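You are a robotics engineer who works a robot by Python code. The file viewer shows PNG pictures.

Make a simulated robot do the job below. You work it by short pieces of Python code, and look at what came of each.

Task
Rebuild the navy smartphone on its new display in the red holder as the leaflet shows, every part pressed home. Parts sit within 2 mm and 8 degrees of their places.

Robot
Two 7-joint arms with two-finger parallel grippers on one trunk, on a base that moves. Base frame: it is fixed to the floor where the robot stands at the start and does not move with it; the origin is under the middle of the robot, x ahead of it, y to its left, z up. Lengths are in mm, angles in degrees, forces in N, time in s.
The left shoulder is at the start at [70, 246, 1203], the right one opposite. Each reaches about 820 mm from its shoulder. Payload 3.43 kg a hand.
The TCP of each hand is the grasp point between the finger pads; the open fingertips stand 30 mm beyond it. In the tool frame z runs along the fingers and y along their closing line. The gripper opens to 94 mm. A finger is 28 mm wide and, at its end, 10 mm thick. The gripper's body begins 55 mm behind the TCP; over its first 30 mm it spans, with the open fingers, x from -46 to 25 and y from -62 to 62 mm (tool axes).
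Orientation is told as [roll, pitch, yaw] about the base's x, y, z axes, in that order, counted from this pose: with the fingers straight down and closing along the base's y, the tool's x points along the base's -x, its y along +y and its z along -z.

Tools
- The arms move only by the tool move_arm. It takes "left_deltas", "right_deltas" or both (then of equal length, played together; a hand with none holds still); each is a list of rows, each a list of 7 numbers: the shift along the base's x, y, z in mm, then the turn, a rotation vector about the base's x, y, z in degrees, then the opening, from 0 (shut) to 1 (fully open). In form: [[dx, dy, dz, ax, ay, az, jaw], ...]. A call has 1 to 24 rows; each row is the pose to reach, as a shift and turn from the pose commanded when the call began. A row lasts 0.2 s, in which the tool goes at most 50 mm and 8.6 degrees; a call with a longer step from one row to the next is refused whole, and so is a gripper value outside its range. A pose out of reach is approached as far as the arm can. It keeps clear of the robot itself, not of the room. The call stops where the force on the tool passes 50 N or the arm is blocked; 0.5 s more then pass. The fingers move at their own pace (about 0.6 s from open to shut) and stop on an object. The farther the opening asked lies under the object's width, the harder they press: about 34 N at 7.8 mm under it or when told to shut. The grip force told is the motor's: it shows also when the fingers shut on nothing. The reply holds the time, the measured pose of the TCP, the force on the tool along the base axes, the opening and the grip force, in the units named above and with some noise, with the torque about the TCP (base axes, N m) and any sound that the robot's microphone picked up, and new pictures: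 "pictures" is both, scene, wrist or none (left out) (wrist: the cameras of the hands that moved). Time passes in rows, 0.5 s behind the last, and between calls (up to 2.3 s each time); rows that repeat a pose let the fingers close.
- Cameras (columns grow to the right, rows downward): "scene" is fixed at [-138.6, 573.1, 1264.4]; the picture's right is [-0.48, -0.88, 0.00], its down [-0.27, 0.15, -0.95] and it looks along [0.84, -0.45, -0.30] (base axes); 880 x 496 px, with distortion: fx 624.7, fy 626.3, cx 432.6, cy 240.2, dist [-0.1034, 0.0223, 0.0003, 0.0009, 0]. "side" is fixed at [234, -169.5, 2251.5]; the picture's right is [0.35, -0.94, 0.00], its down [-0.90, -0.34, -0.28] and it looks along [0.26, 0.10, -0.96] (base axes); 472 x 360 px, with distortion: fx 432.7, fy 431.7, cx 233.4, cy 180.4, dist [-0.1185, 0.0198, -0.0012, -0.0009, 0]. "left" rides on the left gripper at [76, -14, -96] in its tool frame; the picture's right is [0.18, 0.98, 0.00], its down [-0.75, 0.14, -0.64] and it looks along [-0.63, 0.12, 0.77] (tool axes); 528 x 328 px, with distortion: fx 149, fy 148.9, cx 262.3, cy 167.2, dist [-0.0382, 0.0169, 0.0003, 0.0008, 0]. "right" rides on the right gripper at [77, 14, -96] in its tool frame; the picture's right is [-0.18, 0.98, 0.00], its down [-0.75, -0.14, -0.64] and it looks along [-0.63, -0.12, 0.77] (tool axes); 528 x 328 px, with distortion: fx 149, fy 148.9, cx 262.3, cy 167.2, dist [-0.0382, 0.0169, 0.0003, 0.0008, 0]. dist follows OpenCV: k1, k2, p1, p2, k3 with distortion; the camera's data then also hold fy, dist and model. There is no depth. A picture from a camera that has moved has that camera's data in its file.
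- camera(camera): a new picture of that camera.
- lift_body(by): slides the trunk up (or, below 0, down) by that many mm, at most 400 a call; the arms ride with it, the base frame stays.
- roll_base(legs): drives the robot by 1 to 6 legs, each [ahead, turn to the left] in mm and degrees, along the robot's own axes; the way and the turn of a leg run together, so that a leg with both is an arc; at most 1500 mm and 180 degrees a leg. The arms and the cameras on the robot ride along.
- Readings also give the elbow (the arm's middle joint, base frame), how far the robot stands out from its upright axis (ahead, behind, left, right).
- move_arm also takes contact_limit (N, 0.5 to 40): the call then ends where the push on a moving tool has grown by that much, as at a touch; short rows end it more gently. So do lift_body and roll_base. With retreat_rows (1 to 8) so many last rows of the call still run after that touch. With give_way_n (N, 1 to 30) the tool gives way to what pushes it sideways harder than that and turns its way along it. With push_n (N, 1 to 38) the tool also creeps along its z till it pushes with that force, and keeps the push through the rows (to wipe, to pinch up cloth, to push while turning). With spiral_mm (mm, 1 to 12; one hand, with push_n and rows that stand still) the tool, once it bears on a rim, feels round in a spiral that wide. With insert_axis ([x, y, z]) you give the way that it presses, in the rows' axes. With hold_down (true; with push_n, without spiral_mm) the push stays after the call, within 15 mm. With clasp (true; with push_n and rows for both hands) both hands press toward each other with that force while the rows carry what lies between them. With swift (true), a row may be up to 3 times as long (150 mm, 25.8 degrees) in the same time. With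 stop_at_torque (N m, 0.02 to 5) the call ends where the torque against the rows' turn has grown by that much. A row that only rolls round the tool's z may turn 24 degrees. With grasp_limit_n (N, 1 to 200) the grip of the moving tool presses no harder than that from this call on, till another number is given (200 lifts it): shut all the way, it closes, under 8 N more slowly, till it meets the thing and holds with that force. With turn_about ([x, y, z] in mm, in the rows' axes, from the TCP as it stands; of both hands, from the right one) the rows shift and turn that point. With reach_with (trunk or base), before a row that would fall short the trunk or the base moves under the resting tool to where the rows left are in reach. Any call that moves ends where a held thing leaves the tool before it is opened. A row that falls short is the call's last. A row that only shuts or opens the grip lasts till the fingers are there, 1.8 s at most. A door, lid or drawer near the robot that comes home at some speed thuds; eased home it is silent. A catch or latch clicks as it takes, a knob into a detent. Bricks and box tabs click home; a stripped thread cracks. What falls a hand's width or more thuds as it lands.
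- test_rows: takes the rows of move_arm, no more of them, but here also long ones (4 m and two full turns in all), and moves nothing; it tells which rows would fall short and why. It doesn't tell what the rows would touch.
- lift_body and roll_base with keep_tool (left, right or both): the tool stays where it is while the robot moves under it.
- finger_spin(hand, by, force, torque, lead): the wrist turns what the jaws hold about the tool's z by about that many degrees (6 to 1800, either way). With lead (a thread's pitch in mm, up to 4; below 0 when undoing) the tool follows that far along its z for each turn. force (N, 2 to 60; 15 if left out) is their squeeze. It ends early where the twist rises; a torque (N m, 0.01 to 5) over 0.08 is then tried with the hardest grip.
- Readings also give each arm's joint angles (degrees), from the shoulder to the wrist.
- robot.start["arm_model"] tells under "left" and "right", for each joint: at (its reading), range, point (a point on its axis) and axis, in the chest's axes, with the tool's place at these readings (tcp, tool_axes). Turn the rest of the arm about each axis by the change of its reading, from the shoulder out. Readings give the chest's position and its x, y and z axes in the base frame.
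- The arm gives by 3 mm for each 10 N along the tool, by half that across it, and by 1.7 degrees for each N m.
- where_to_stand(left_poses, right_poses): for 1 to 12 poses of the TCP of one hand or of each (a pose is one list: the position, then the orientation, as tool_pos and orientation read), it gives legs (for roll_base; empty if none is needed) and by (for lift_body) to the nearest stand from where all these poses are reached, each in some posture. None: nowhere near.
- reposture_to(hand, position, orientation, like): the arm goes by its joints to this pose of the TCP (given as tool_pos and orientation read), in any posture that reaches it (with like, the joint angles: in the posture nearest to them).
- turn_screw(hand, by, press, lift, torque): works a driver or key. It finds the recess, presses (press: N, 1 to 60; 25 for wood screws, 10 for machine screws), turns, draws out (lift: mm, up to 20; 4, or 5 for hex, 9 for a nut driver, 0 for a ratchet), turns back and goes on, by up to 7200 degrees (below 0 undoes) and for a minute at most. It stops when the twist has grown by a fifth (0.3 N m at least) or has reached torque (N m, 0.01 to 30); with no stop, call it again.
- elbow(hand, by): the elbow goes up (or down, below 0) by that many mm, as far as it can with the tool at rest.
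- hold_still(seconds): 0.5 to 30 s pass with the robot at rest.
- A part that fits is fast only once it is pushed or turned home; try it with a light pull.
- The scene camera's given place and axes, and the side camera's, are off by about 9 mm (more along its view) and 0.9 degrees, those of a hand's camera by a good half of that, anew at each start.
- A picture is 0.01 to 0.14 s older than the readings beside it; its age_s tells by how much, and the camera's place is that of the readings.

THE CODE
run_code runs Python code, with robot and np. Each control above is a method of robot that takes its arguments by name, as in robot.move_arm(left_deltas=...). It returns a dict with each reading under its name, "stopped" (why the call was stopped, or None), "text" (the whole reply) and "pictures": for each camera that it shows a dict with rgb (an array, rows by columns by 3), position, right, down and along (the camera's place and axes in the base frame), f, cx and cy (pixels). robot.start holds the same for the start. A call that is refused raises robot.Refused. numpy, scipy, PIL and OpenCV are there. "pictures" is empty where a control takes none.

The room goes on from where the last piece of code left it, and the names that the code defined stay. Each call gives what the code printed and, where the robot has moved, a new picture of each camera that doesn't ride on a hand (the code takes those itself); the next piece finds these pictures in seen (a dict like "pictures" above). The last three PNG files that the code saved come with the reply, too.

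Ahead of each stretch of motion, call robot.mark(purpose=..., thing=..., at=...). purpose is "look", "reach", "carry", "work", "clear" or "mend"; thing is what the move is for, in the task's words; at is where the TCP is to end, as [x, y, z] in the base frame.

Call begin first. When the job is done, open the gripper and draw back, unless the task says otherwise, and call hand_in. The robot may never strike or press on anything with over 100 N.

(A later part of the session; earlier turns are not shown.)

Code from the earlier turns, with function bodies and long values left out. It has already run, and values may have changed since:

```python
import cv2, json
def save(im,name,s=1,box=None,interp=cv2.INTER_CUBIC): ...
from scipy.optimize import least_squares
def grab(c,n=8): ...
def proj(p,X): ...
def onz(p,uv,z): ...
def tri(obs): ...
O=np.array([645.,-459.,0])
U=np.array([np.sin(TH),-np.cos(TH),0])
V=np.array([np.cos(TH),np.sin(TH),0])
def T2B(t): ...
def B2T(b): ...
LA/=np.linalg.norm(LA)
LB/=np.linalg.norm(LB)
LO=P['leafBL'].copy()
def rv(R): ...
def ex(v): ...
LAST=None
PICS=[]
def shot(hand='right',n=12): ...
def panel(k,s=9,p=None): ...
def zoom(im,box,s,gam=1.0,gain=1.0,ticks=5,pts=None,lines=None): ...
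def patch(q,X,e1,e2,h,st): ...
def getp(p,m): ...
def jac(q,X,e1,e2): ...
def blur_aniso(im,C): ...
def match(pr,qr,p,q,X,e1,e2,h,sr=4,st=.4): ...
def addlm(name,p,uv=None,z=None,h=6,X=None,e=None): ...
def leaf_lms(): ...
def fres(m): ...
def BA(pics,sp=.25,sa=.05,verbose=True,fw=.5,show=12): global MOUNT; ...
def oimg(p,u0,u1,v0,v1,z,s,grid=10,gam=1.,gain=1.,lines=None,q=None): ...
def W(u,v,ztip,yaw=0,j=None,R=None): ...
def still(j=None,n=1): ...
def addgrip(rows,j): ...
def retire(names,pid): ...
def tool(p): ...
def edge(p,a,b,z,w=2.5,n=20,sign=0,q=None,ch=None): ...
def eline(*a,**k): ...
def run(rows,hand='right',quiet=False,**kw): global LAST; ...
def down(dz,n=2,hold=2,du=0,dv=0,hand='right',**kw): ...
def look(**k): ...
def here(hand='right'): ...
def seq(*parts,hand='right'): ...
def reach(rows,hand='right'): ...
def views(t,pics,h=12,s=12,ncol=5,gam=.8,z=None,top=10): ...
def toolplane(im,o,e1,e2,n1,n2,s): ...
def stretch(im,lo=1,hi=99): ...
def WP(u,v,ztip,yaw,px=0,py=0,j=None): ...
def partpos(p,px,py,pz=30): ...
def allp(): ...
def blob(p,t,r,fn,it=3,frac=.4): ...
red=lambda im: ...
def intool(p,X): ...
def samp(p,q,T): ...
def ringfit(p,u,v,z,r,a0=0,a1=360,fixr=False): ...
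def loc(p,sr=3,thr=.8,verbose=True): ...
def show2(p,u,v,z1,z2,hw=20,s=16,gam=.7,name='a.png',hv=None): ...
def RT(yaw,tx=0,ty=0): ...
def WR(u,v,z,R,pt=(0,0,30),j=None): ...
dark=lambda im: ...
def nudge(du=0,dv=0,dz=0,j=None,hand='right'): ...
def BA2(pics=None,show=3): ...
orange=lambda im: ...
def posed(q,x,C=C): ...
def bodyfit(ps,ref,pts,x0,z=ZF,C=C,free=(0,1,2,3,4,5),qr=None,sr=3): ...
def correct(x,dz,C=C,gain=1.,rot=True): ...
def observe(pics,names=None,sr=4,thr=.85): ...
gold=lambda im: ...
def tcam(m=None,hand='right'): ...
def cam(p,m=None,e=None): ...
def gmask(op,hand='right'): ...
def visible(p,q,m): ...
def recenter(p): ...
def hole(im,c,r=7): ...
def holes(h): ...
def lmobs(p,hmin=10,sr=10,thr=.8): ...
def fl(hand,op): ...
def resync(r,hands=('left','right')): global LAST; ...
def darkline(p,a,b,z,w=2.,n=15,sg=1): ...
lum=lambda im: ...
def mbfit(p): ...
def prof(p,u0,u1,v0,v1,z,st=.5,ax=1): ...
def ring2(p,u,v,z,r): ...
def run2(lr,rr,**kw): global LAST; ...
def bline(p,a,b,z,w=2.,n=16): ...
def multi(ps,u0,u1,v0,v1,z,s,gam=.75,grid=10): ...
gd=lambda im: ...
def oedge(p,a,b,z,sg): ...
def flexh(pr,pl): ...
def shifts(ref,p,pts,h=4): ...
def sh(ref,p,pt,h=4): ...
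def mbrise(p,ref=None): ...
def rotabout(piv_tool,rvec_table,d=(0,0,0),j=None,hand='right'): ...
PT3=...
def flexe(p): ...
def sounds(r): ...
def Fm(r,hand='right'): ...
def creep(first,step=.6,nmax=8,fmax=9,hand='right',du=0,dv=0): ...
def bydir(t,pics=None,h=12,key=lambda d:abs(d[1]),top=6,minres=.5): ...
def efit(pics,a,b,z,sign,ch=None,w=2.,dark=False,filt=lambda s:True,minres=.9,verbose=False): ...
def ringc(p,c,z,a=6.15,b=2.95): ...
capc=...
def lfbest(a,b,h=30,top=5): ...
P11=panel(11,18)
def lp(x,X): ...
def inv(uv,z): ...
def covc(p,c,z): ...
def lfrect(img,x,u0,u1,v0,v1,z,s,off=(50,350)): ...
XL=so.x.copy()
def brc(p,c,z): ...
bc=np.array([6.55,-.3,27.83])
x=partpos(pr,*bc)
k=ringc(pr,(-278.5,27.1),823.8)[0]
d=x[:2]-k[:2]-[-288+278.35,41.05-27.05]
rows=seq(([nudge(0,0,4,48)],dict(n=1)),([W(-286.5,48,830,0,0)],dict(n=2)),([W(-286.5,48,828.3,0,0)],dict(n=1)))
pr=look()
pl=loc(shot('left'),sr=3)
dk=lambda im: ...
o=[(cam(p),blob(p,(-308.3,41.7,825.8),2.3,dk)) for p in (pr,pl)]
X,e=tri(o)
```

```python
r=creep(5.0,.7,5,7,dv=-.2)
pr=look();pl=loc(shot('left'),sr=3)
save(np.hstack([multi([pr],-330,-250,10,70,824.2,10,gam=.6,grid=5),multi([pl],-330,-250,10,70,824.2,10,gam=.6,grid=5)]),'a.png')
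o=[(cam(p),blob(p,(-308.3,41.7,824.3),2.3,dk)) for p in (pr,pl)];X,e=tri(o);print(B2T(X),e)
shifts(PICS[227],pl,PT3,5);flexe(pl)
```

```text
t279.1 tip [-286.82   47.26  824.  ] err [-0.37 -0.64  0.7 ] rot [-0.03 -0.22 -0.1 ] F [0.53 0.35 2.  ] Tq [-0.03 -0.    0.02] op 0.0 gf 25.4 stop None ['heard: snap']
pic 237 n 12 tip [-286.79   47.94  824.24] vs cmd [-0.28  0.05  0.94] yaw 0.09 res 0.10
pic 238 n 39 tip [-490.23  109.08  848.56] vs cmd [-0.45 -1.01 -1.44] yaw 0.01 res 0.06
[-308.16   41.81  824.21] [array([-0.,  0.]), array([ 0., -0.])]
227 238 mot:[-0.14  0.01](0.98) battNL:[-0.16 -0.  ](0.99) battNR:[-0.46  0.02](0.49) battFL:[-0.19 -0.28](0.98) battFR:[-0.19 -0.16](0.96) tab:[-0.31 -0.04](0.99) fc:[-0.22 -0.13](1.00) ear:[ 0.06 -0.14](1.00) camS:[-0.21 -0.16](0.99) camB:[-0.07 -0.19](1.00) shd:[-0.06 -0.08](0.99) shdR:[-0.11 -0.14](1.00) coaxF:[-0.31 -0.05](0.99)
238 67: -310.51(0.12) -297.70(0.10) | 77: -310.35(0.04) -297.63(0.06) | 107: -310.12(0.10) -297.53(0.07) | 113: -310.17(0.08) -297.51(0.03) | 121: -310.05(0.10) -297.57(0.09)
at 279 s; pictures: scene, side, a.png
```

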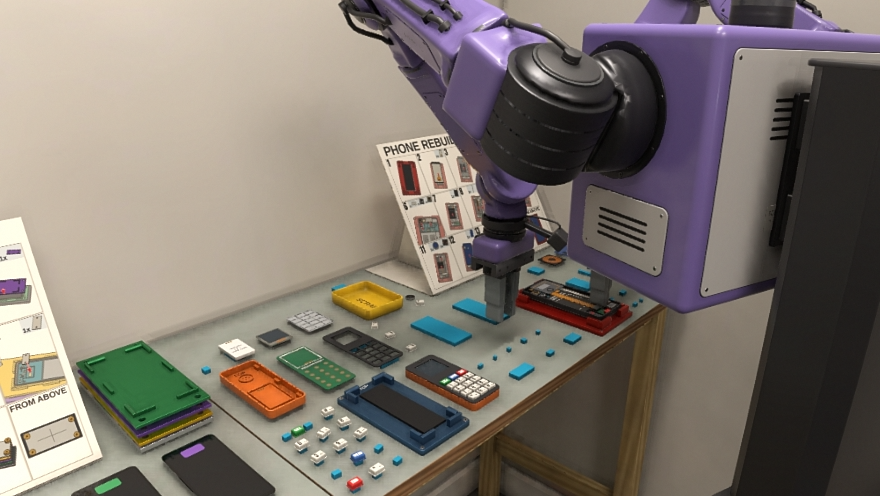

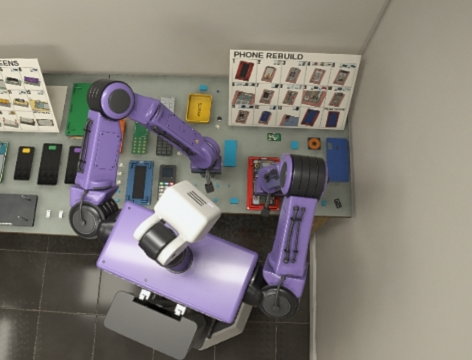

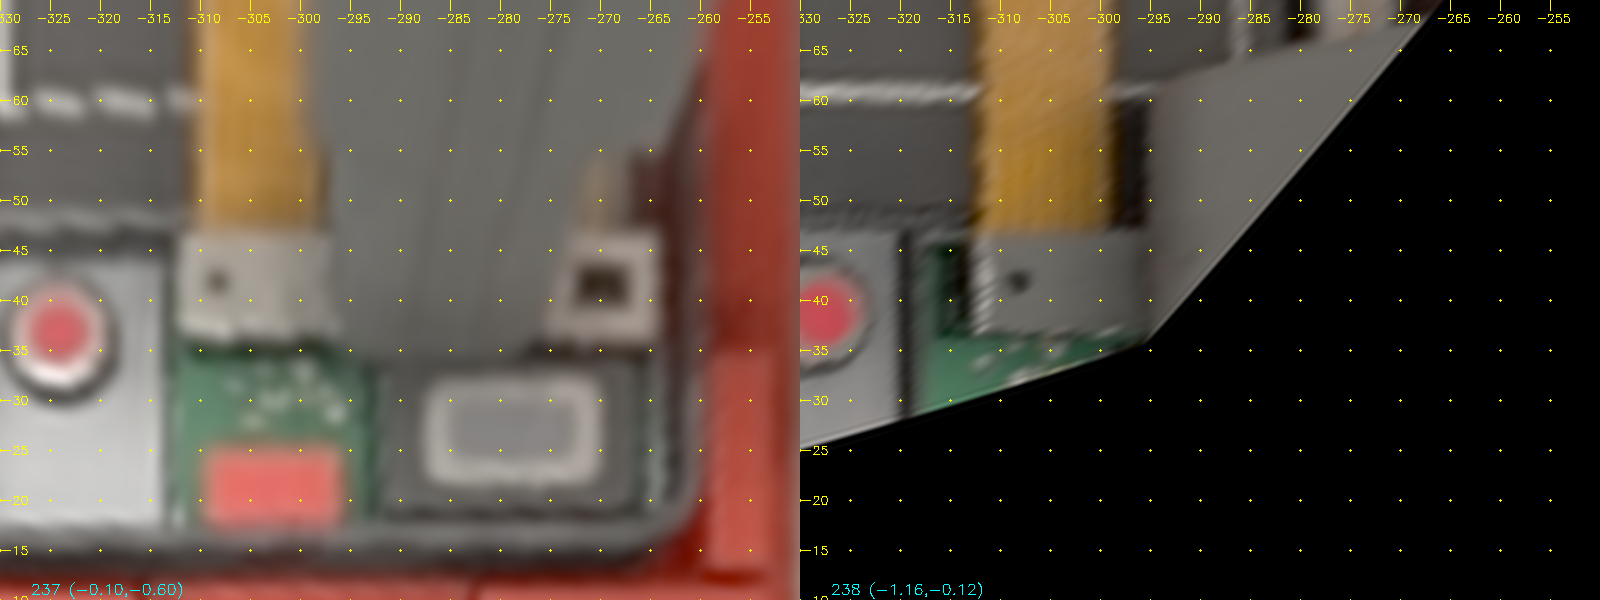

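```python
ps=bydir(np.array((-119,251,808)),h=20,key=lambda d:-np.hypot(d[0],d[1]),minres=.4,top=5)
save(views((-119,251,808),allp(),32,6,4,top=8,gam=.7),'a.png')
ps=bydir(np.array((-475,446,802)),h=10,key=lambda d:-np.hypot(d[0],d[1]),minres=.2,top=6)
save(views((-475,446,802),allp(),70,3,4,top=4,gam=.7),'b.png')
save(np.hstack([lfrect(P11,XL,-340,-255,50,180,823.5,6),panel(11,9)[:780]]),'c.png')
```

```text
[(2, array([0.6 , 0.13]), np.float64(1.31)), (98, array([-0.98, -1.22]), np.float64(0.56)), (103, array([-1.01, -1.24]), np.float64(0.56)), (105, array([-1.03, -1.27]), np.float64(0.57)), (100, array([-1.03, -1.28]), np.float64(0.57)), (106, array([-1.04, -1.29]), np.float64(0.57)), (119, array([-1.2 , -1.15]), np.float64(0.6)), (101, array([-1.04, -1.29]), np.float64(0.57)), (102, array([-1.04, -1.3 ]), np.float64(0.57)), (223, array([-1.2, -1.2]), np.float64(0.45)), (123, array([-1.22, -1.18]), np.float64(0.6)), (121, array([-1.23, -1.19]), np.float64(0.6)), (224, array([-1.22, -1.22]), np.float64(0.45)), (122, array([-1.25, -1.2 ]), np.float64(0.6)), (39, array([-1.27, -1.18]), np.float64(0.45))]
[(6, array([ 0.93, -1.15]), np.float64(0.46)), (1, array([ 1.56, -0.55]), np.float64(0.24)), (5, array([ 1.33, -1.13]), np.float64(0.35)), (7, array([ 1.28, -2.08]), np.float64(0.42)), (211, array([ 1.95, -2.07]), np.float64(0.43)), (213, array([ 2.02, -2.15]), np.float64(0.43)), (85, array([ 1.34, -2.62]), np.float64(0.34)), (89, array([ 1.34, -2.63]), np.float64(0.34)), (116, array([ 1.34, -2.63]), np.float64(0.34)), (83, array([ 1.34, -2.63]), np.float64(0.34)), (76, array([ 1.35, -2.63]), np.float64(0.34)), (104, array([ 1.34, -2.63]), np.float64(0.34)), (120, array([ 1.34, -2.63]), np.float64(0.34)), (124, array([ 1.35, -2.63]), np.float64(0.34)), (99, array([ 1.34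, -2.63]), np.float64(0.34)), (91, array([ 1.34, -2.63]), np.float64(0.34)), (93, array([ 1.34, -2.63]), np.float64(0.34)), (108, array([ 1.34, -2.63]), np.float64(0.34))]
at 279 s; pictures: a.png, b.png, c.png
```

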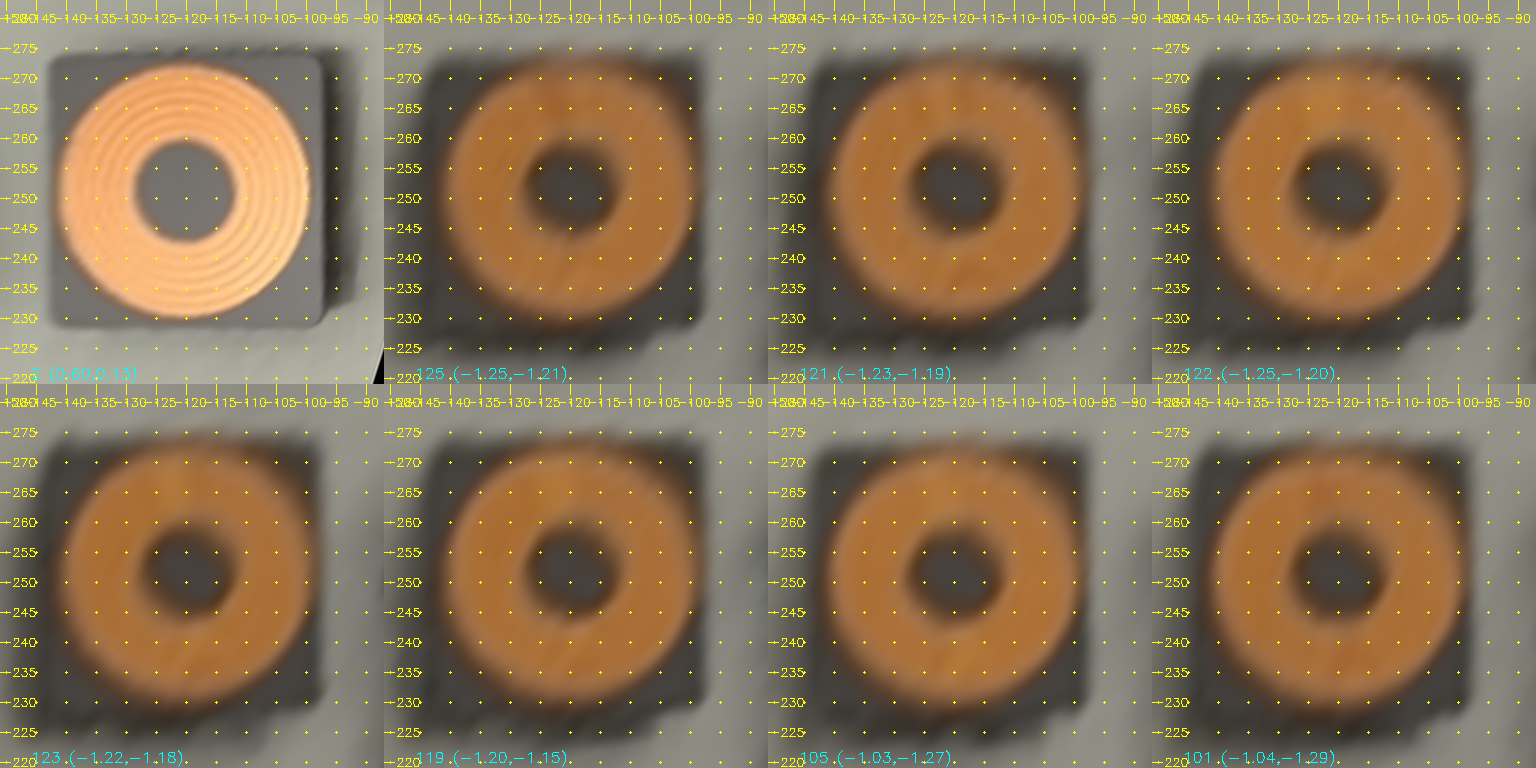

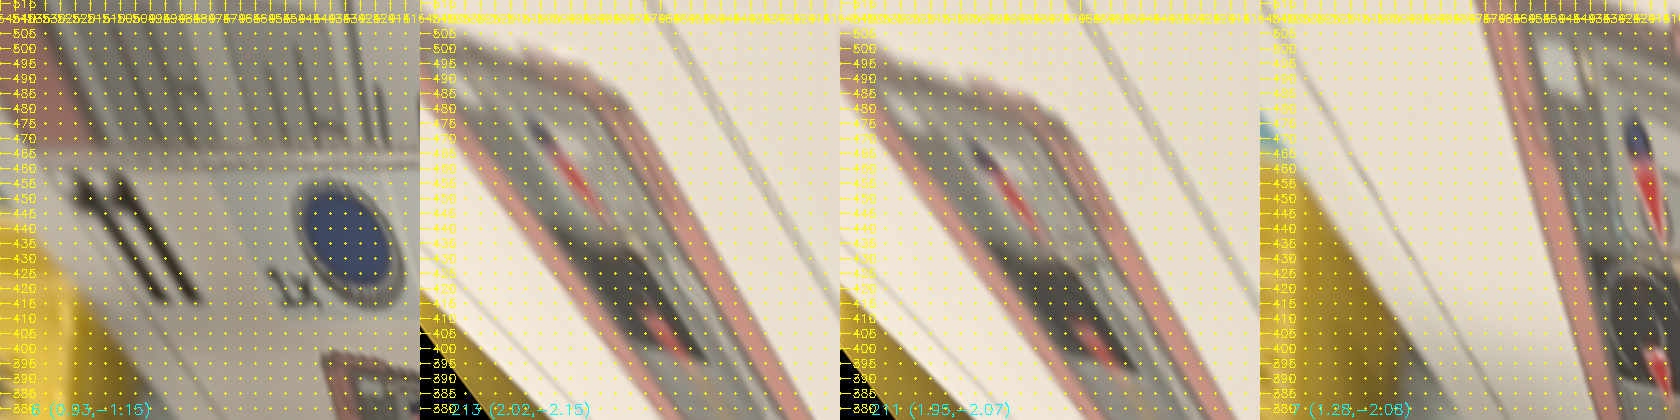

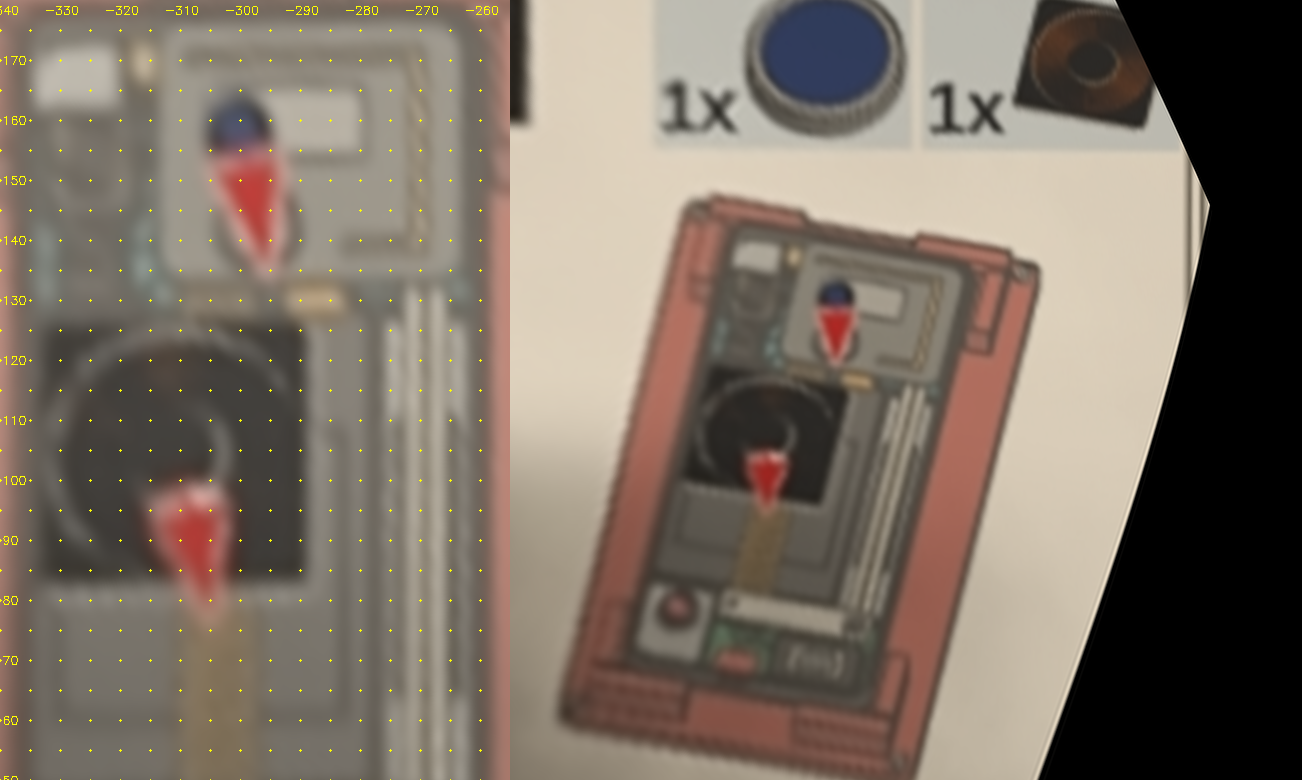

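```python
sc=grab('scene',16);sd=grab('side',16)
a=zoom(sc['rgb'],(320,200,500,350),8,gam=.8);b=zoom(sd['rgb'],(170,60,280,180),10,gam=.8)
save(a,'a.png');save(b,'b.png')
save(cv2.resize(PICS[238]['rgb'].astype(np.uint8),None,fx=2.5,fy=2.5,interpolation=cv2.INTER_CUBIC),'c.png')
print({k:LAST[k] for k in LAST if 'left' in k or 'chest' in k})
```

```text
{'left_tool_pos': [596.0, 41.4, 879.0], 'left_orientation': [-0.4, -0.2, 17.9], 'left_contact_force': [0.1, -0.3, 0.3], 'left_ft_torque': [0.03, 0.02, -0.02], 'left_opening': 19.7, 'left_grip_force': 0.2, 'left_joint angles': [120.5, 12.8, 36.9, 120.2, -68.3, -44.1, 118.9], 'left_elbow': [563.9, 254.0, 1329.2], 'trunk travel left (down, up)': [-783.0, 57.0], 'chest position': [227.0, -30.2, 1202.7], 'chest axes': [[0.9995, -0.0305, 0.0002], [0.0305, 0.9995, -0.0001], [-0.0002, 0.0001, 1.0]]}
at 279 s; pictures: a.png, b.png, c.png
```

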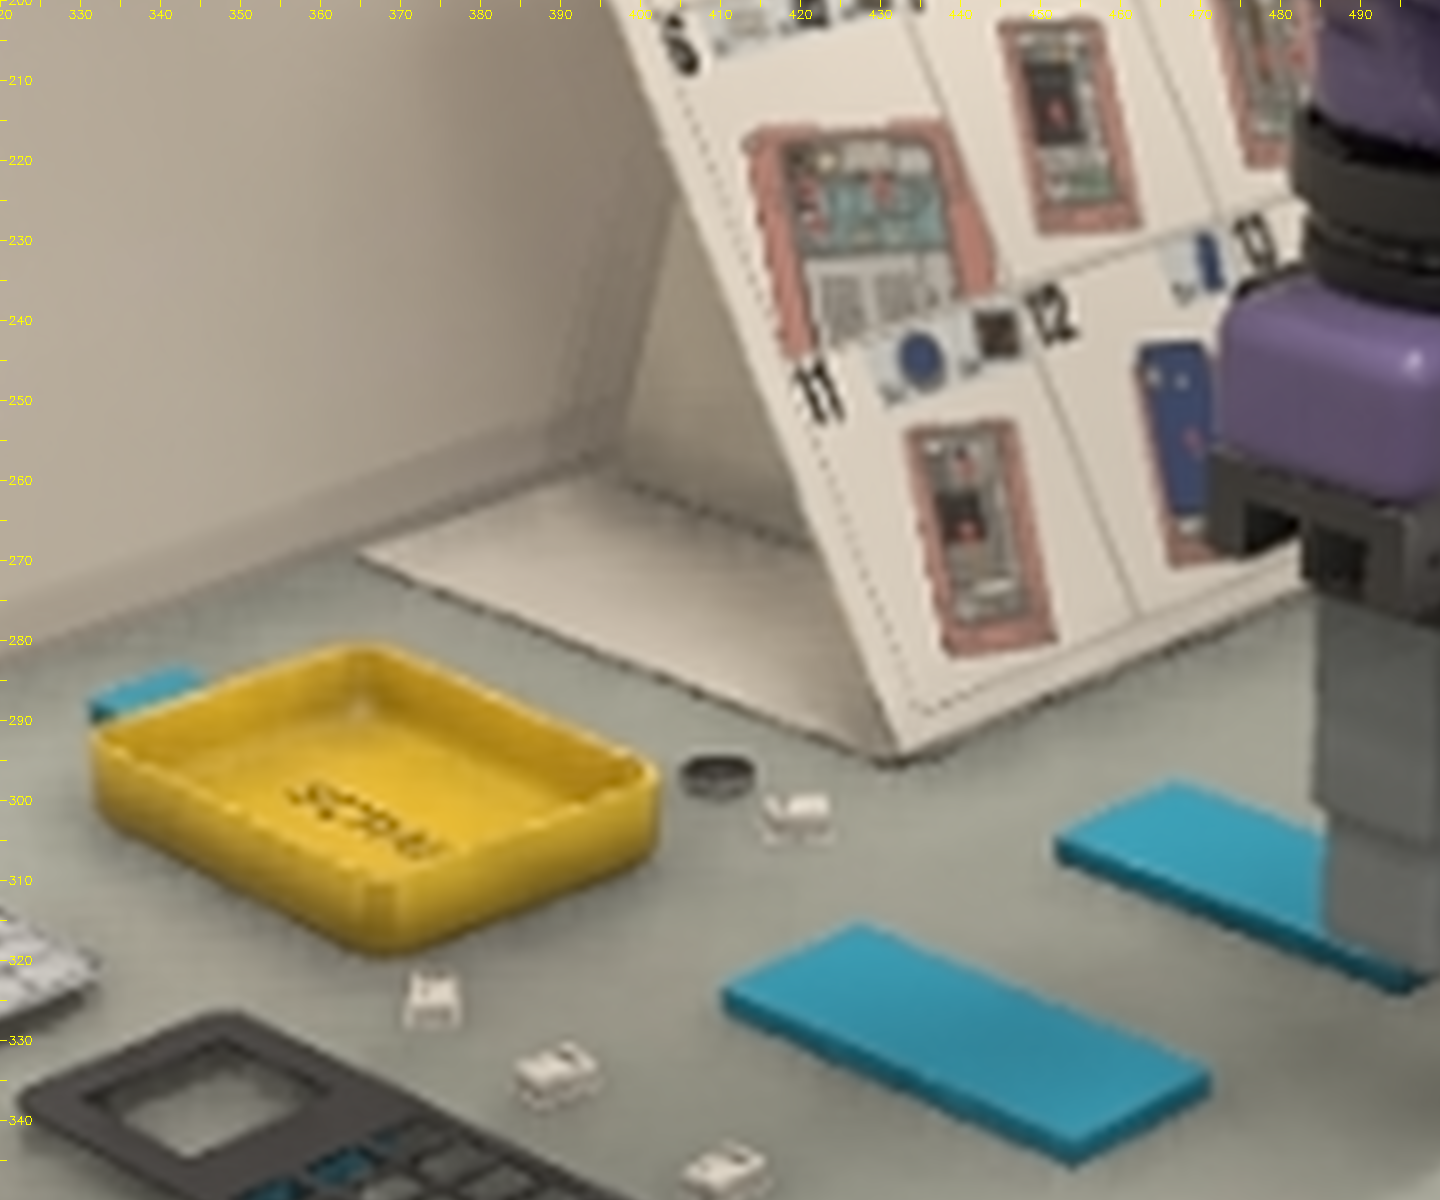

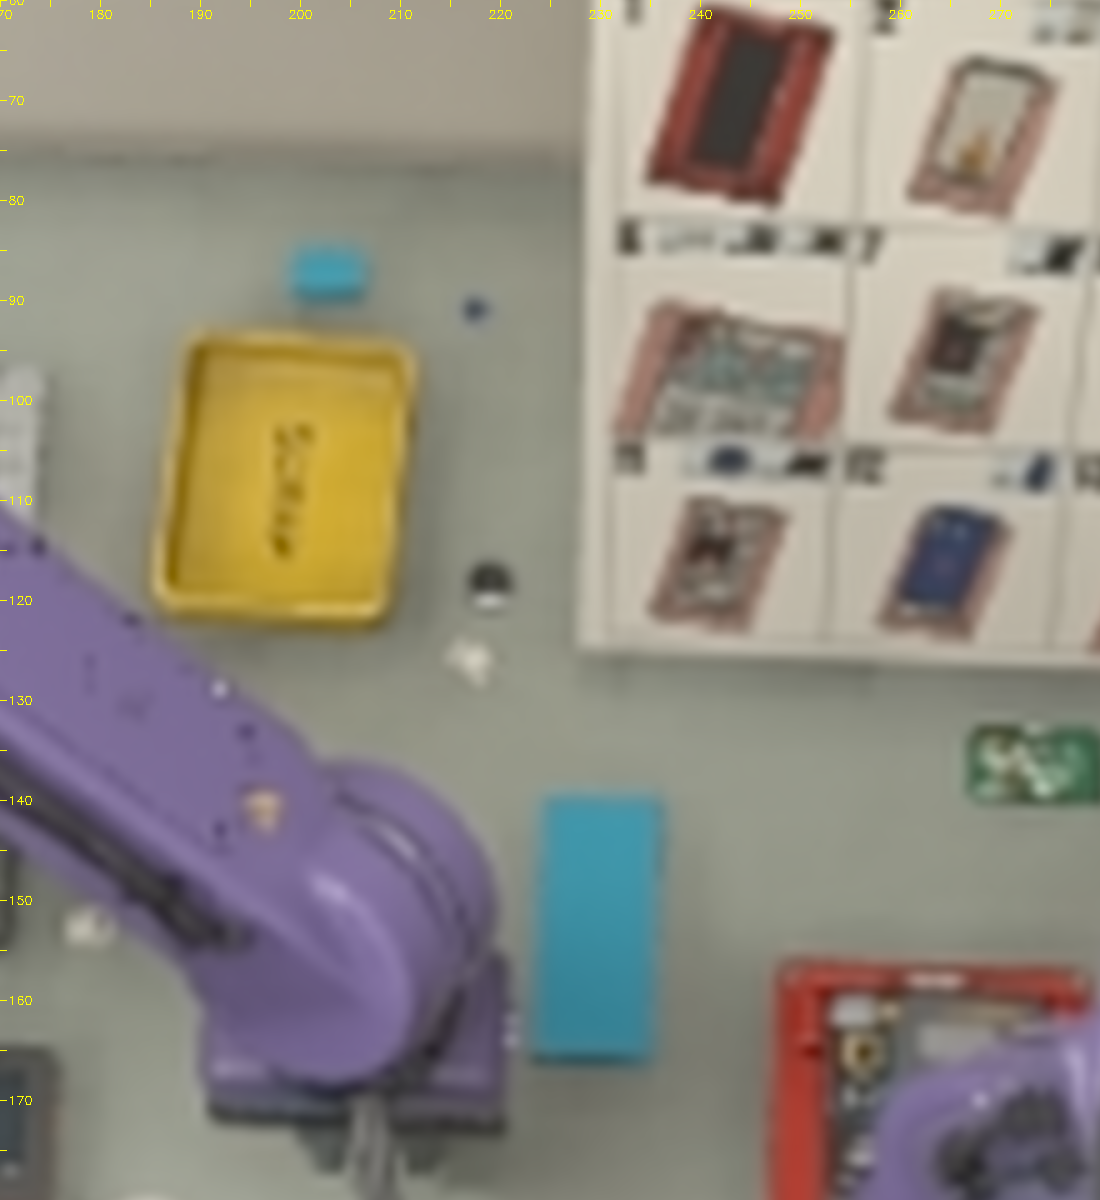

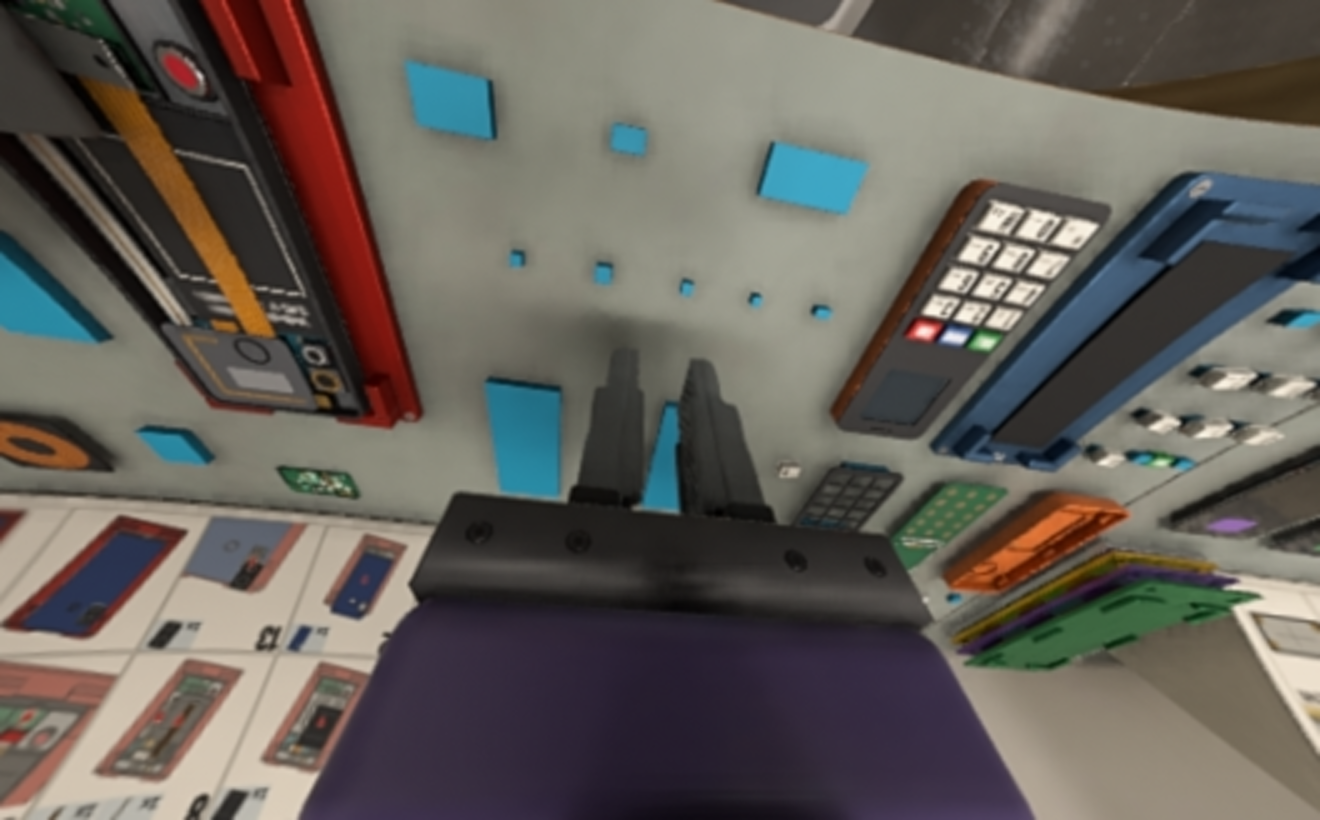

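```python
def refine(p,pts):
    X=T2B(np.array([a for a,b in pts],float));uv=np.array([b for a,b in pts],float)
    def mk(e):
        q=dict(p);q['position']=np.array(p['position'])+e[:3];R=ex(e[3:])
        for k in('right','down','along'): q[k]=R@np.array(p[k])
        return q
    s=least_squares(lambda e:np.r_[((proj(mk(e),X)-uv)/.3).ravel(),e[:3]/9,e[3:]/.9],np.zeros(6),loss='soft_l1');print(s.x.round(2),(proj(mk(s.x),X)-uv).round(1).T);return mk(s.x)
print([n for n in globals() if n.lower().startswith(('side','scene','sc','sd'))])
print({k:np.round(v,1) for k,v in dict(LO=B2T(LO),LA=B2T(O+LA)*100,LB=B2T(O+LB)*100).items()})
save(zoom(sd['rgb'],(200,80,370,230),9,gam=.8,pts=[proj(sd,T2B(x)) for x in[(-120,251.3,808),(-260.15,272.74,802),(-350.2,188.7,808),(-248,188,808),(-459.94,331.2,805.6),(-40,34,802.4),(-246.55,5.7,808.3),(-350,5.1,808.1),(-464,29.5,805.8)]]),'a.png')
am=robot.start['arm_model']['left'];print(am.keys() if isinstance(am,dict) else am)
print(am)
```

```text
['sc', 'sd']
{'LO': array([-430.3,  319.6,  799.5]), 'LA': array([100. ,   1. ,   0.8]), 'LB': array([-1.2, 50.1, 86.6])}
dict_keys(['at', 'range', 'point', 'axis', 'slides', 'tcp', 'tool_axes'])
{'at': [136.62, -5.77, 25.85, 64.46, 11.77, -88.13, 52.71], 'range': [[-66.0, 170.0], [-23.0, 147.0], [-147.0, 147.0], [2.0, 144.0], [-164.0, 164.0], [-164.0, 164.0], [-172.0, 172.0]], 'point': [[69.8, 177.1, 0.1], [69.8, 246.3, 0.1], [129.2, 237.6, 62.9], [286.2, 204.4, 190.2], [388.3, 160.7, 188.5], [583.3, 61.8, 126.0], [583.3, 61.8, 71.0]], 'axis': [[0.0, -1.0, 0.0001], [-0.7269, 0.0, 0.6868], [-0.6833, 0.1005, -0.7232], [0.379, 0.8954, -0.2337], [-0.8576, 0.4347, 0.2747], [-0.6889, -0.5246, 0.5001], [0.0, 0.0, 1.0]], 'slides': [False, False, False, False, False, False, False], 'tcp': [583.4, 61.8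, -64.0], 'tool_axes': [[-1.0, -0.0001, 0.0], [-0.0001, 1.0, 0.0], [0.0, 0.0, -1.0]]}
at 279 s; pictures: a.png
```

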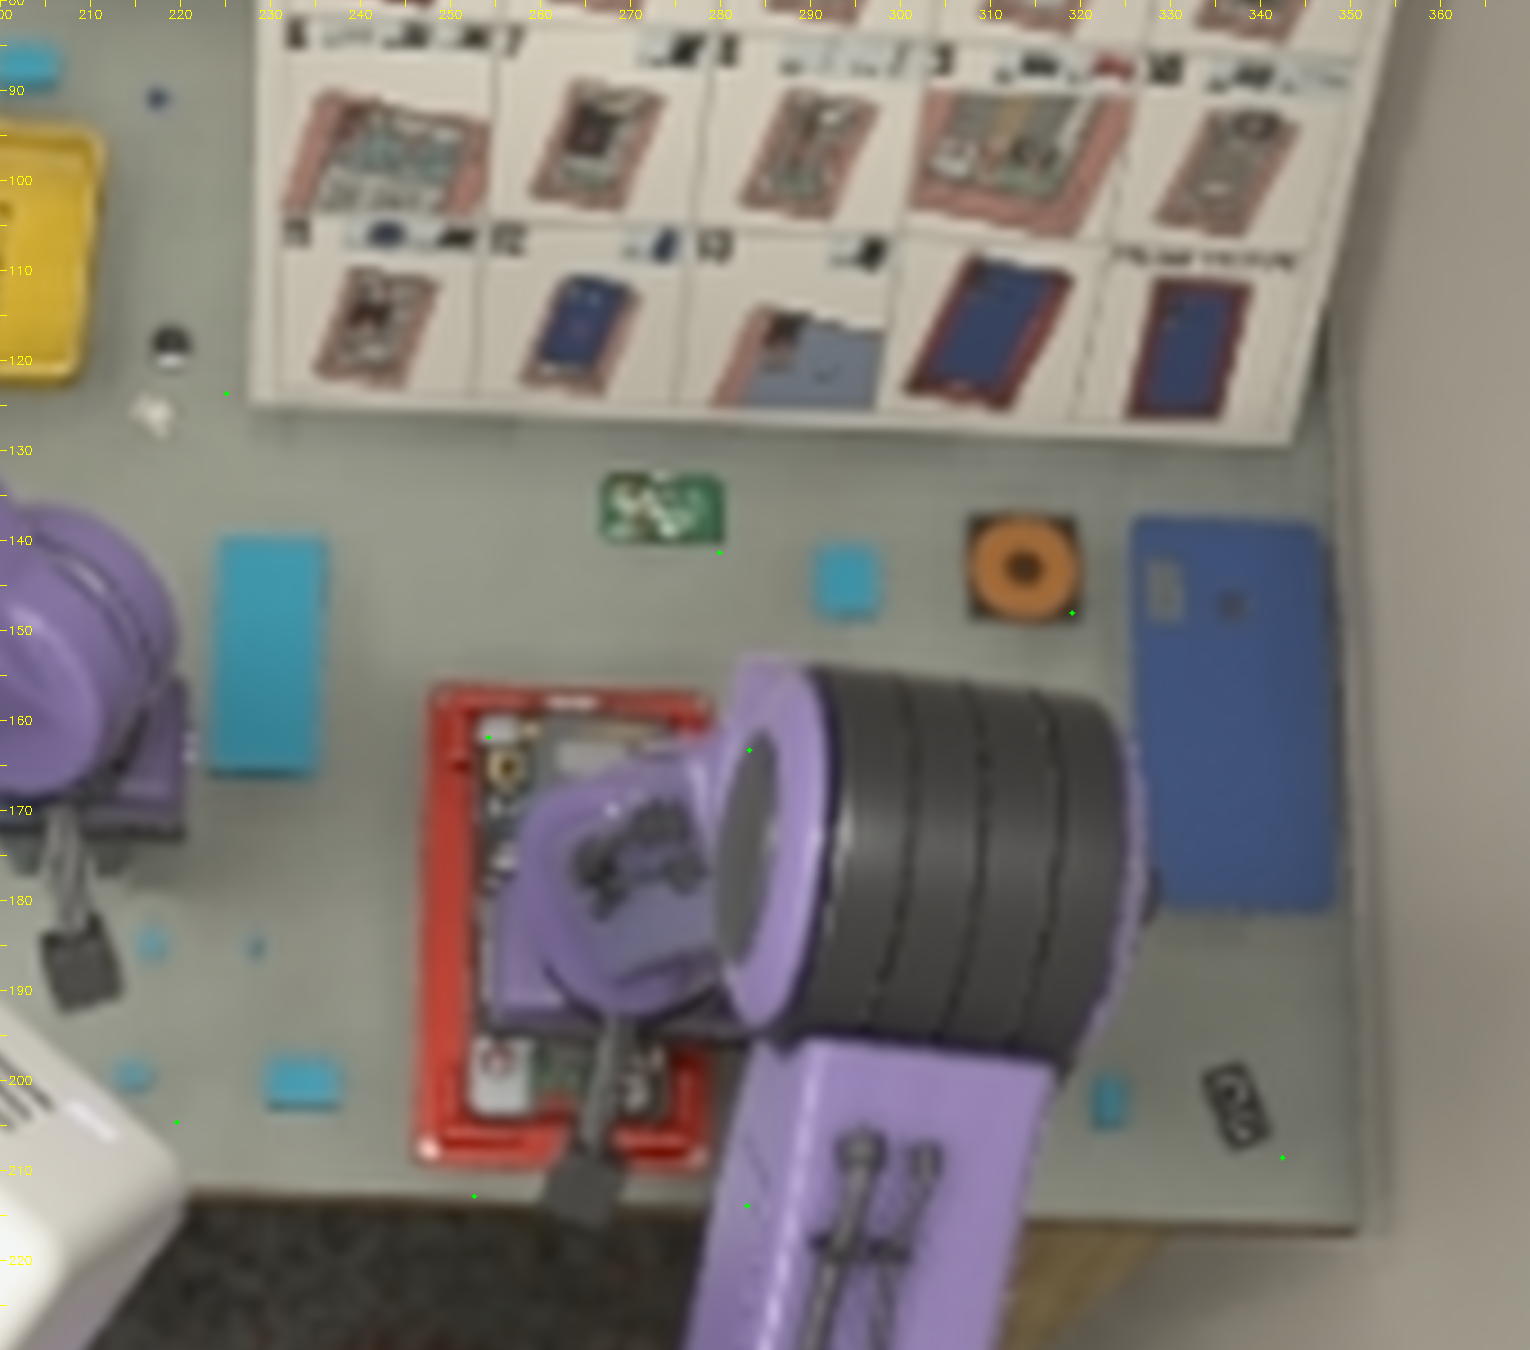

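```python
zp=lambda x,y:(200+x/9-.5,80+y/9-.5)
pts=[((-120,251.3,808),zp(1024,568)),((-260.15,272.74,802),zp(662,509)),((-350.2,188.7,808),zp(444,694)),((-248,188,808),zp(700,705)),((-459.94,331.2,805.6),zp(171,346)),((-39.8,33.8,802.4),zp(1236,1106)),((-246.55,5.7,808.3),zp(698,1156)),((-350,5.1,808.1),zp(429,1149)),((-464,29.5,805.8),zp(133,1076)),((-325.7,153.6,824.8),zp(506,767)),((-88.25,28.74,805.3),zp(1109,1101))]
SD=refine(sd,pts)
def sxy(px,py,z,q=SD): return B2T(onz(q,np.array([px,py],float),z)).reshape(3).round(1)
print('disc',sxy(*zp(157,98),802))
zq=lambda x,y:(170+x/10-.5,60+y/10-.5)
print('tray',[sxy(*zq(*c),822) for c in((192,325),(418,340),(388,628),(150,612))])
print('wall/table edge',sxy(*zq(100,160),800),sxy(*zq(560,168),800),'block',sxy(*zq(328,270),806))
print('leaflet BL',sxy(*zq(578,655),800),'BR',sxy(*zp(1293,443),800))
print('table right edge',sxy(*zp(1352,1230),800),sxy(*zp(1327,400),800),'wall foot',sxy(*zp(1393,1230),800),sxy(*zp(1352,400),800))
print('back cover',[sxy(*zp(*c),807.5) for c in((1131,516),(1329,523),(1338,913),(1131,906))],'hole',sxy(*zp(1231,604),807.5))
print('left cam box',[sxy(*zp(*c),975) for c in((38,930),(108,915),(122,995),(55,1012))])
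print('left housing',[sxy(*zp(*c),940) for c in((186,680),(184,838))])
save(zoom(sd['rgb'],(170,20,380,140),7,gam=.8),'a.png')
```

```text
[-5.57 -1.01  3.37 -0.81  0.3  -0.56] [[-0.4  0.8 -0.4  0.   0.7 -0.4  0.3  0.  -0.1 -0.2  0.2]
 [-0.3 -0.2 -0.2 -0.2  0.5  0.   0.1  0.   0.1 -0.1  1.4]]
disc [-473.3  446.2  802. ]
tray [array([-575.5,  425.5,  822. ]), array([-492.4,  422.4,  822. ]), array([-497.5,  307.6,  822. ]), array([-583.1,  310.7,  822. ])]
wall/table edge [-617.5  504.8  800. ] [-443.9  507.8  800. ] block [-528.3  458.2  806. ]
leaflet BL [-429.5  309.   800. ] BR [ -5.3 312.4 800. ]
table right edge [  6.2 -13.  800. ] [  9.6 332.1 800. ] wall foot [ 22.3 -12.5 800. ] [ 20.  332.6 800. ]
back cover [array([-74.8, 274.5, 807.5]), array([  5.9, 275.1, 807.5]), array([  3. , 111.6, 807.5]), array([-79. , 111.5, 807.5])] hole [-35.4 238.6 807.5]
left cam box [array([-491.3,   40.6,  975. ]), array([-467.7,   46.8,  975. ]), array([-461.6,   18.8,  975. ]), array([-484.,   12.,  975.])]
left housing [array([-445.9,  144.6,  940. ]), array([-444.1,   85.6,  940. ])]
at 279 s; pictures: a.png
```

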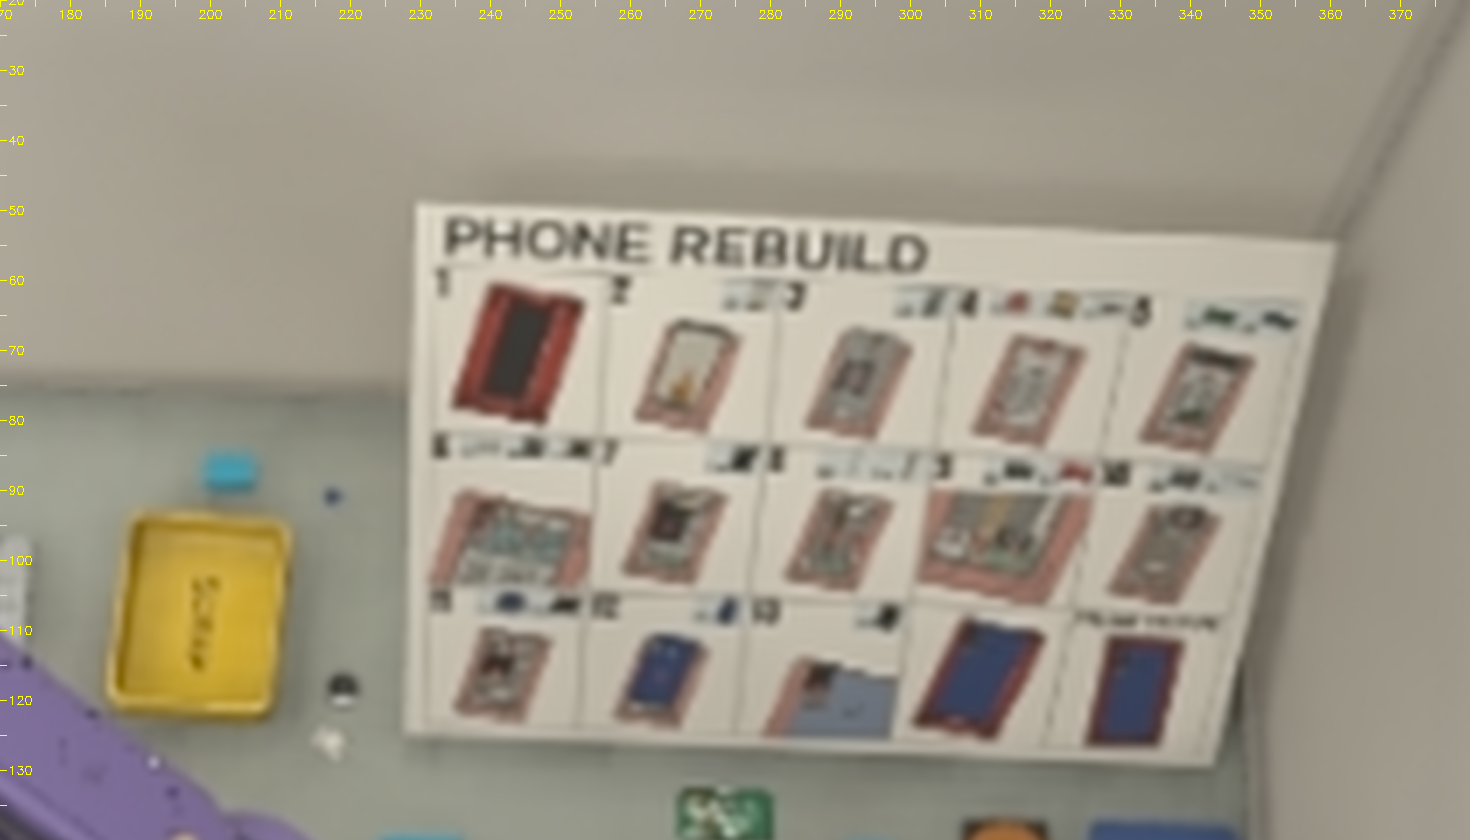

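```python
def boxpts(x0,x1,y0,y1,z0,z1,st=5):
    g=np.stack(np.meshgrid(*[np.linspace(a,b,max(2,int((b-a)/st)+1)) for a,b in((x0,x1),(y0,y1),(z0,z1))],indexing='ij'),-1).reshape(-1,3)
    m=(np.isclose(g,[x0,y0,z0])|np.isclose(g,[x1,y1,z1])).any(1);return g[m]
def cylpts(r,z0,z1):
    t=np.linspace(0,2*np.pi,36,endpoint=False);return np.array([[r*np.cos(a),r*np.sin(a),z] for a in t for z in np.arange(z0,z1+1,5)])
def handpts(op,side=-1):
    sph=np.random.default_rng(0).normal(size=(600,3));sph=sph/np.linalg.norm(sph,axis=1)[:,None]*58+[0,0,-190]
    return dict(fing=np.vstack([boxpts(-14,14,-op/2-10,op/2+10,10,30,2),boxpts(-17,17,-op/2-20,op/2+20,-55,10,3)]),
      body=np.vstack([boxpts(-46,25,-max(49,op/2+15),max(49,op/2+15),-85,-55),boxpts(-40,27,-48,48,-125,-85)]),wrist=np.vstack([cylpts(38,-190,-125),sph]),
      cam=boxpts(55,105,side*14-20,side*14+20,-135,-85))
LOt,LAt,LBt=B2T(LO),B2T(O+LA*100)/100,B2T(O+LB*100)/100;LNt=np.cross(LAt,LBt)
def b2t(P): return np.stack([(P-O)@U,(P-O)@V,P[:,2]-O[2]],-1)
print(b2t(np.array([LO])),LOt)
def clear(w,op=16,side=-1):
    out={}
    for n,P in handpts(op,side).items():
        T=b2t(w[0]+P@w[1].T);d=T-LOt;a,b,c=d@LAt,d@LBt,d@LNt
        dl=np.sqrt(np.maximum(0,np.maximum(-1-a,a-425))**2+np.maximum(0,np.maximum(-12-b,b-325))**2+np.maximum(0,np.maximum(-c-4,c))**2).min()
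        dt=np.sqrt(np.maximum(0,np.maximum(-585-T[:,0],T[:,0]+492))**2+np.maximum(0,np.maximum(305-T[:,1],T[:,1]-424))**2+np.maximum(0,T[:,2]-823)**2).min()
        out[n]=(dl,505-T[:,1].max(),dt,20-T[:,0].max())
    return {k:(round(min(v[i] for v in out.values())),min(out,key=lambda n:out[n][i])) for i,k in enumerate(('leaflet','wall','tray','rwall'))}
for yaw in(-30,-45,-60,-70,-80,-90):
    for lean in(15,20,25):
        R=RT(yaw,lean,0);w=WR(-473.3,446.2,800.8,R,(9,0,30),16)
        wr=B2T(w[0]+R@[0,0,-190]);print(yaw,lean,clear(w),'wrist',wr.round(0),'reach %.0f'%np.linalg.norm(wr-[-742,-115,1203]))
```

```text
[[-430.26  319.58  799.47]] [-430.26  319.58  799.47]
-30 15 {'leaflet': (2, 'body'), 'wall': (7, 'body'), 'tray': (14, 'fing'), 'rwall': (435, 'body')} wrist [-497.  404. 1016.] reach 604
-30 20 {'leaflet': (2, 'body'), 'wall': (15, 'body'), 'tray': (11, 'fing'), 'rwall': (440, 'body')} wrist [-507.  388. 1011.] reach 588
-30 25 {'leaflet': (6, 'body'), 'wall': (22, 'body'), 'tray': (9, 'fing'), 'rwall': (444, 'body')} wrist [-516.  373. 1004.] reach 573
-45 15 {'leaflet': (1, 'body'), 'wall': (2, 'body'), 'tray': (14, 'fing'), 'rwall': (437, 'body')} wrist [-507.  412. 1016.] reach 607
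-45 20 {'leaflet': (7, 'body'), 'wall': (8, 'body'), 'tray': (12, 'fing'), 'rwall': (443, 'body')} wrist [-521.  399. 1011.] reach 592
-45 25 {'leaflet': (13, 'body'), 'wall': (14, 'body'), 'tray': (9, 'fing'), 'rwall': (449, 'body')} wrist [-533.  386. 1004.] reach 578
-60 15 {'leaflet': (6, 'body'), 'wall': (1, 'body'), 'tray': (13, 'fing'), 'rwall': (442, 'body')} wrist [-515.  422. 1016.] reach 612
-60 20 {'leaflet': (11, 'body'), 'wall': (5, 'body'), 'tray': (10, 'fing'), 'rwall': (449, 'body')} wrist [-531.  413. 1011.] reach 600
-60 25 {'leaflet': (15, 'body'), 'wall': (9, 'body'), 'tray': (7, 'fing'), 'rwall': (457, 'body')} wrist [-547.  404. 1004.] reach 589
-70 15 {'leaflet': (9, 'body'), 'wall': (2, 'body'), 'tray': (11, 'fing'), 'rwall': (447, 'body')} wrist [-519.  430. 1016.] reach 618
-70 20 {'leaflet': (13, 'body'), 'wall': (5, 'body'), 'tray': (8, 'fing'), 'rwall': (455, 'body')} wrist [-536.  423. 1011.] reach 608
-70 25 {'leaflet': (19, 'body'), 'wall': (8, 'body'), 'tray': (6, 'fing'), 'rwall': (463, 'body')} wrist [-553.  417. 1004.] reach 599
-80 15 {'leaflet': (10, 'body'), 'wall': (5, 'body'), 'tray': (8, 'fing'), 'rwall': (454, 'body')} wrist [-521.  438. 1016.] reach 624
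-80 20 {'leaflet': (17, 'body'), 'wall': (7, 'body'), 'tray': (5, 'fing'), 'rwall': (463, 'body')} wrist [-539.  435. 1011.] reach 617
-80 25 {'leaflet': (24, 'body'), 'wall': (8, 'body'), 'tray': (3, 'fing'), 'rwall': (470, 'fing')} wrist [-557.  431. 1004.] reach 610
-90 15 {'leaflet': (15, 'body'), 'wall': (1, 'wrist'), 'tray': (4, 'fing'), 'rwall': (462, 'body')} wrist [-522.  446. 1016.] reach 631
-90 20 {'leaflet': (22, 'body'), 'wall': (1, 'wrist'), 'tray': (2, 'fing'), 'rwall': (471, 'body')} wrist [-540.  446. 1011.] reach 627
-90 25 {'leaflet': (29, 'body'), 'wall': (1, 'wrist'), 'tray': (0, 'fing'), 'rwall': (472, 'fing')} wrist [-558.  446. 1004.] reach 623
at 279 s; pictures: none, as the robot has not moved
```

```python
zr=lambda x,y:(170+x/7-.5,20+y/7-.5)
c0=B2T(SD['position']);print(c0)
for c in((1466,5),(1400,112),(1335,222)):
    x=sxy(*zr(*c),800);s=(x[1]-c0[1])/(x[0]-c0[0]);print(x,[round(c0[1]+s*(u-c0[0]),1) for u in(15,20,25)])
zs=lambda x,y:(320+x/8-.5,200+y/8-.5)
print([ (n,proj(sc,T2B(x)).round(1)) for n,x in dict(spk=(-459.94,331.2,805.6),BL=(-429.5,313,800),cBL=(-350,5.1,808.1),b=(-464,29.5,805.8),TL=(-350.2,188.7,808),kred=(-616.92,77.84,816.51),kgr=(-651.3,76.77,816.76),b6=(-390,45,805.9)).items()])
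save(zoom(sc['rgb'],(440,150,650,400),6,gam=.8,pts=[proj(sc,T2B(x)) for x in[(-350,5.1,808.1),(-464,29.5,805.8),(-350.2,188.7,808),(-616.92,77.84,816.51),(-651.3,76.77,816.76),(-390,45,805.9),(-246.55,5.7,808.3),(-459.4,82.5,805.9),(-557.96,37.3,806.21)]]),'a.png')
save(np.vstack([cv2.resize(PICS[i]['rgb'].astype(np.uint8),None,fx=2,fy=2,interpolation=cv2.INTER_CUBIC) for i in (212,213)]),'b.png')
```

```text
[-403.1  -307.03 2254.87]
[166.1 797.1 800. ] [np.float64(504.0), np.float64(513.7), np.float64(523.4)]
[121.  720.6 800. ] [np.float64(512.8), np.float64(522.6), np.float64(532.4)]
[ 78.2 645.1 800. ] [np.float64(520.1), np.float64(530.0), np.float64(539.9)]
[('spk', array([419.9, 299. ])), ('BL', array([438.1, 299.8])), ('cBL', array([606.7, 331.6])), ('b', array([556.5, 352.2])), ('TL', array([517. , 301.7])), ('kred', array([469.1, 371.6])), ('kgr', array([453.6, 380.8])), ('b6', array([573.1, 333.5]))]
at 279 s; pictures: a.png, b.png
```

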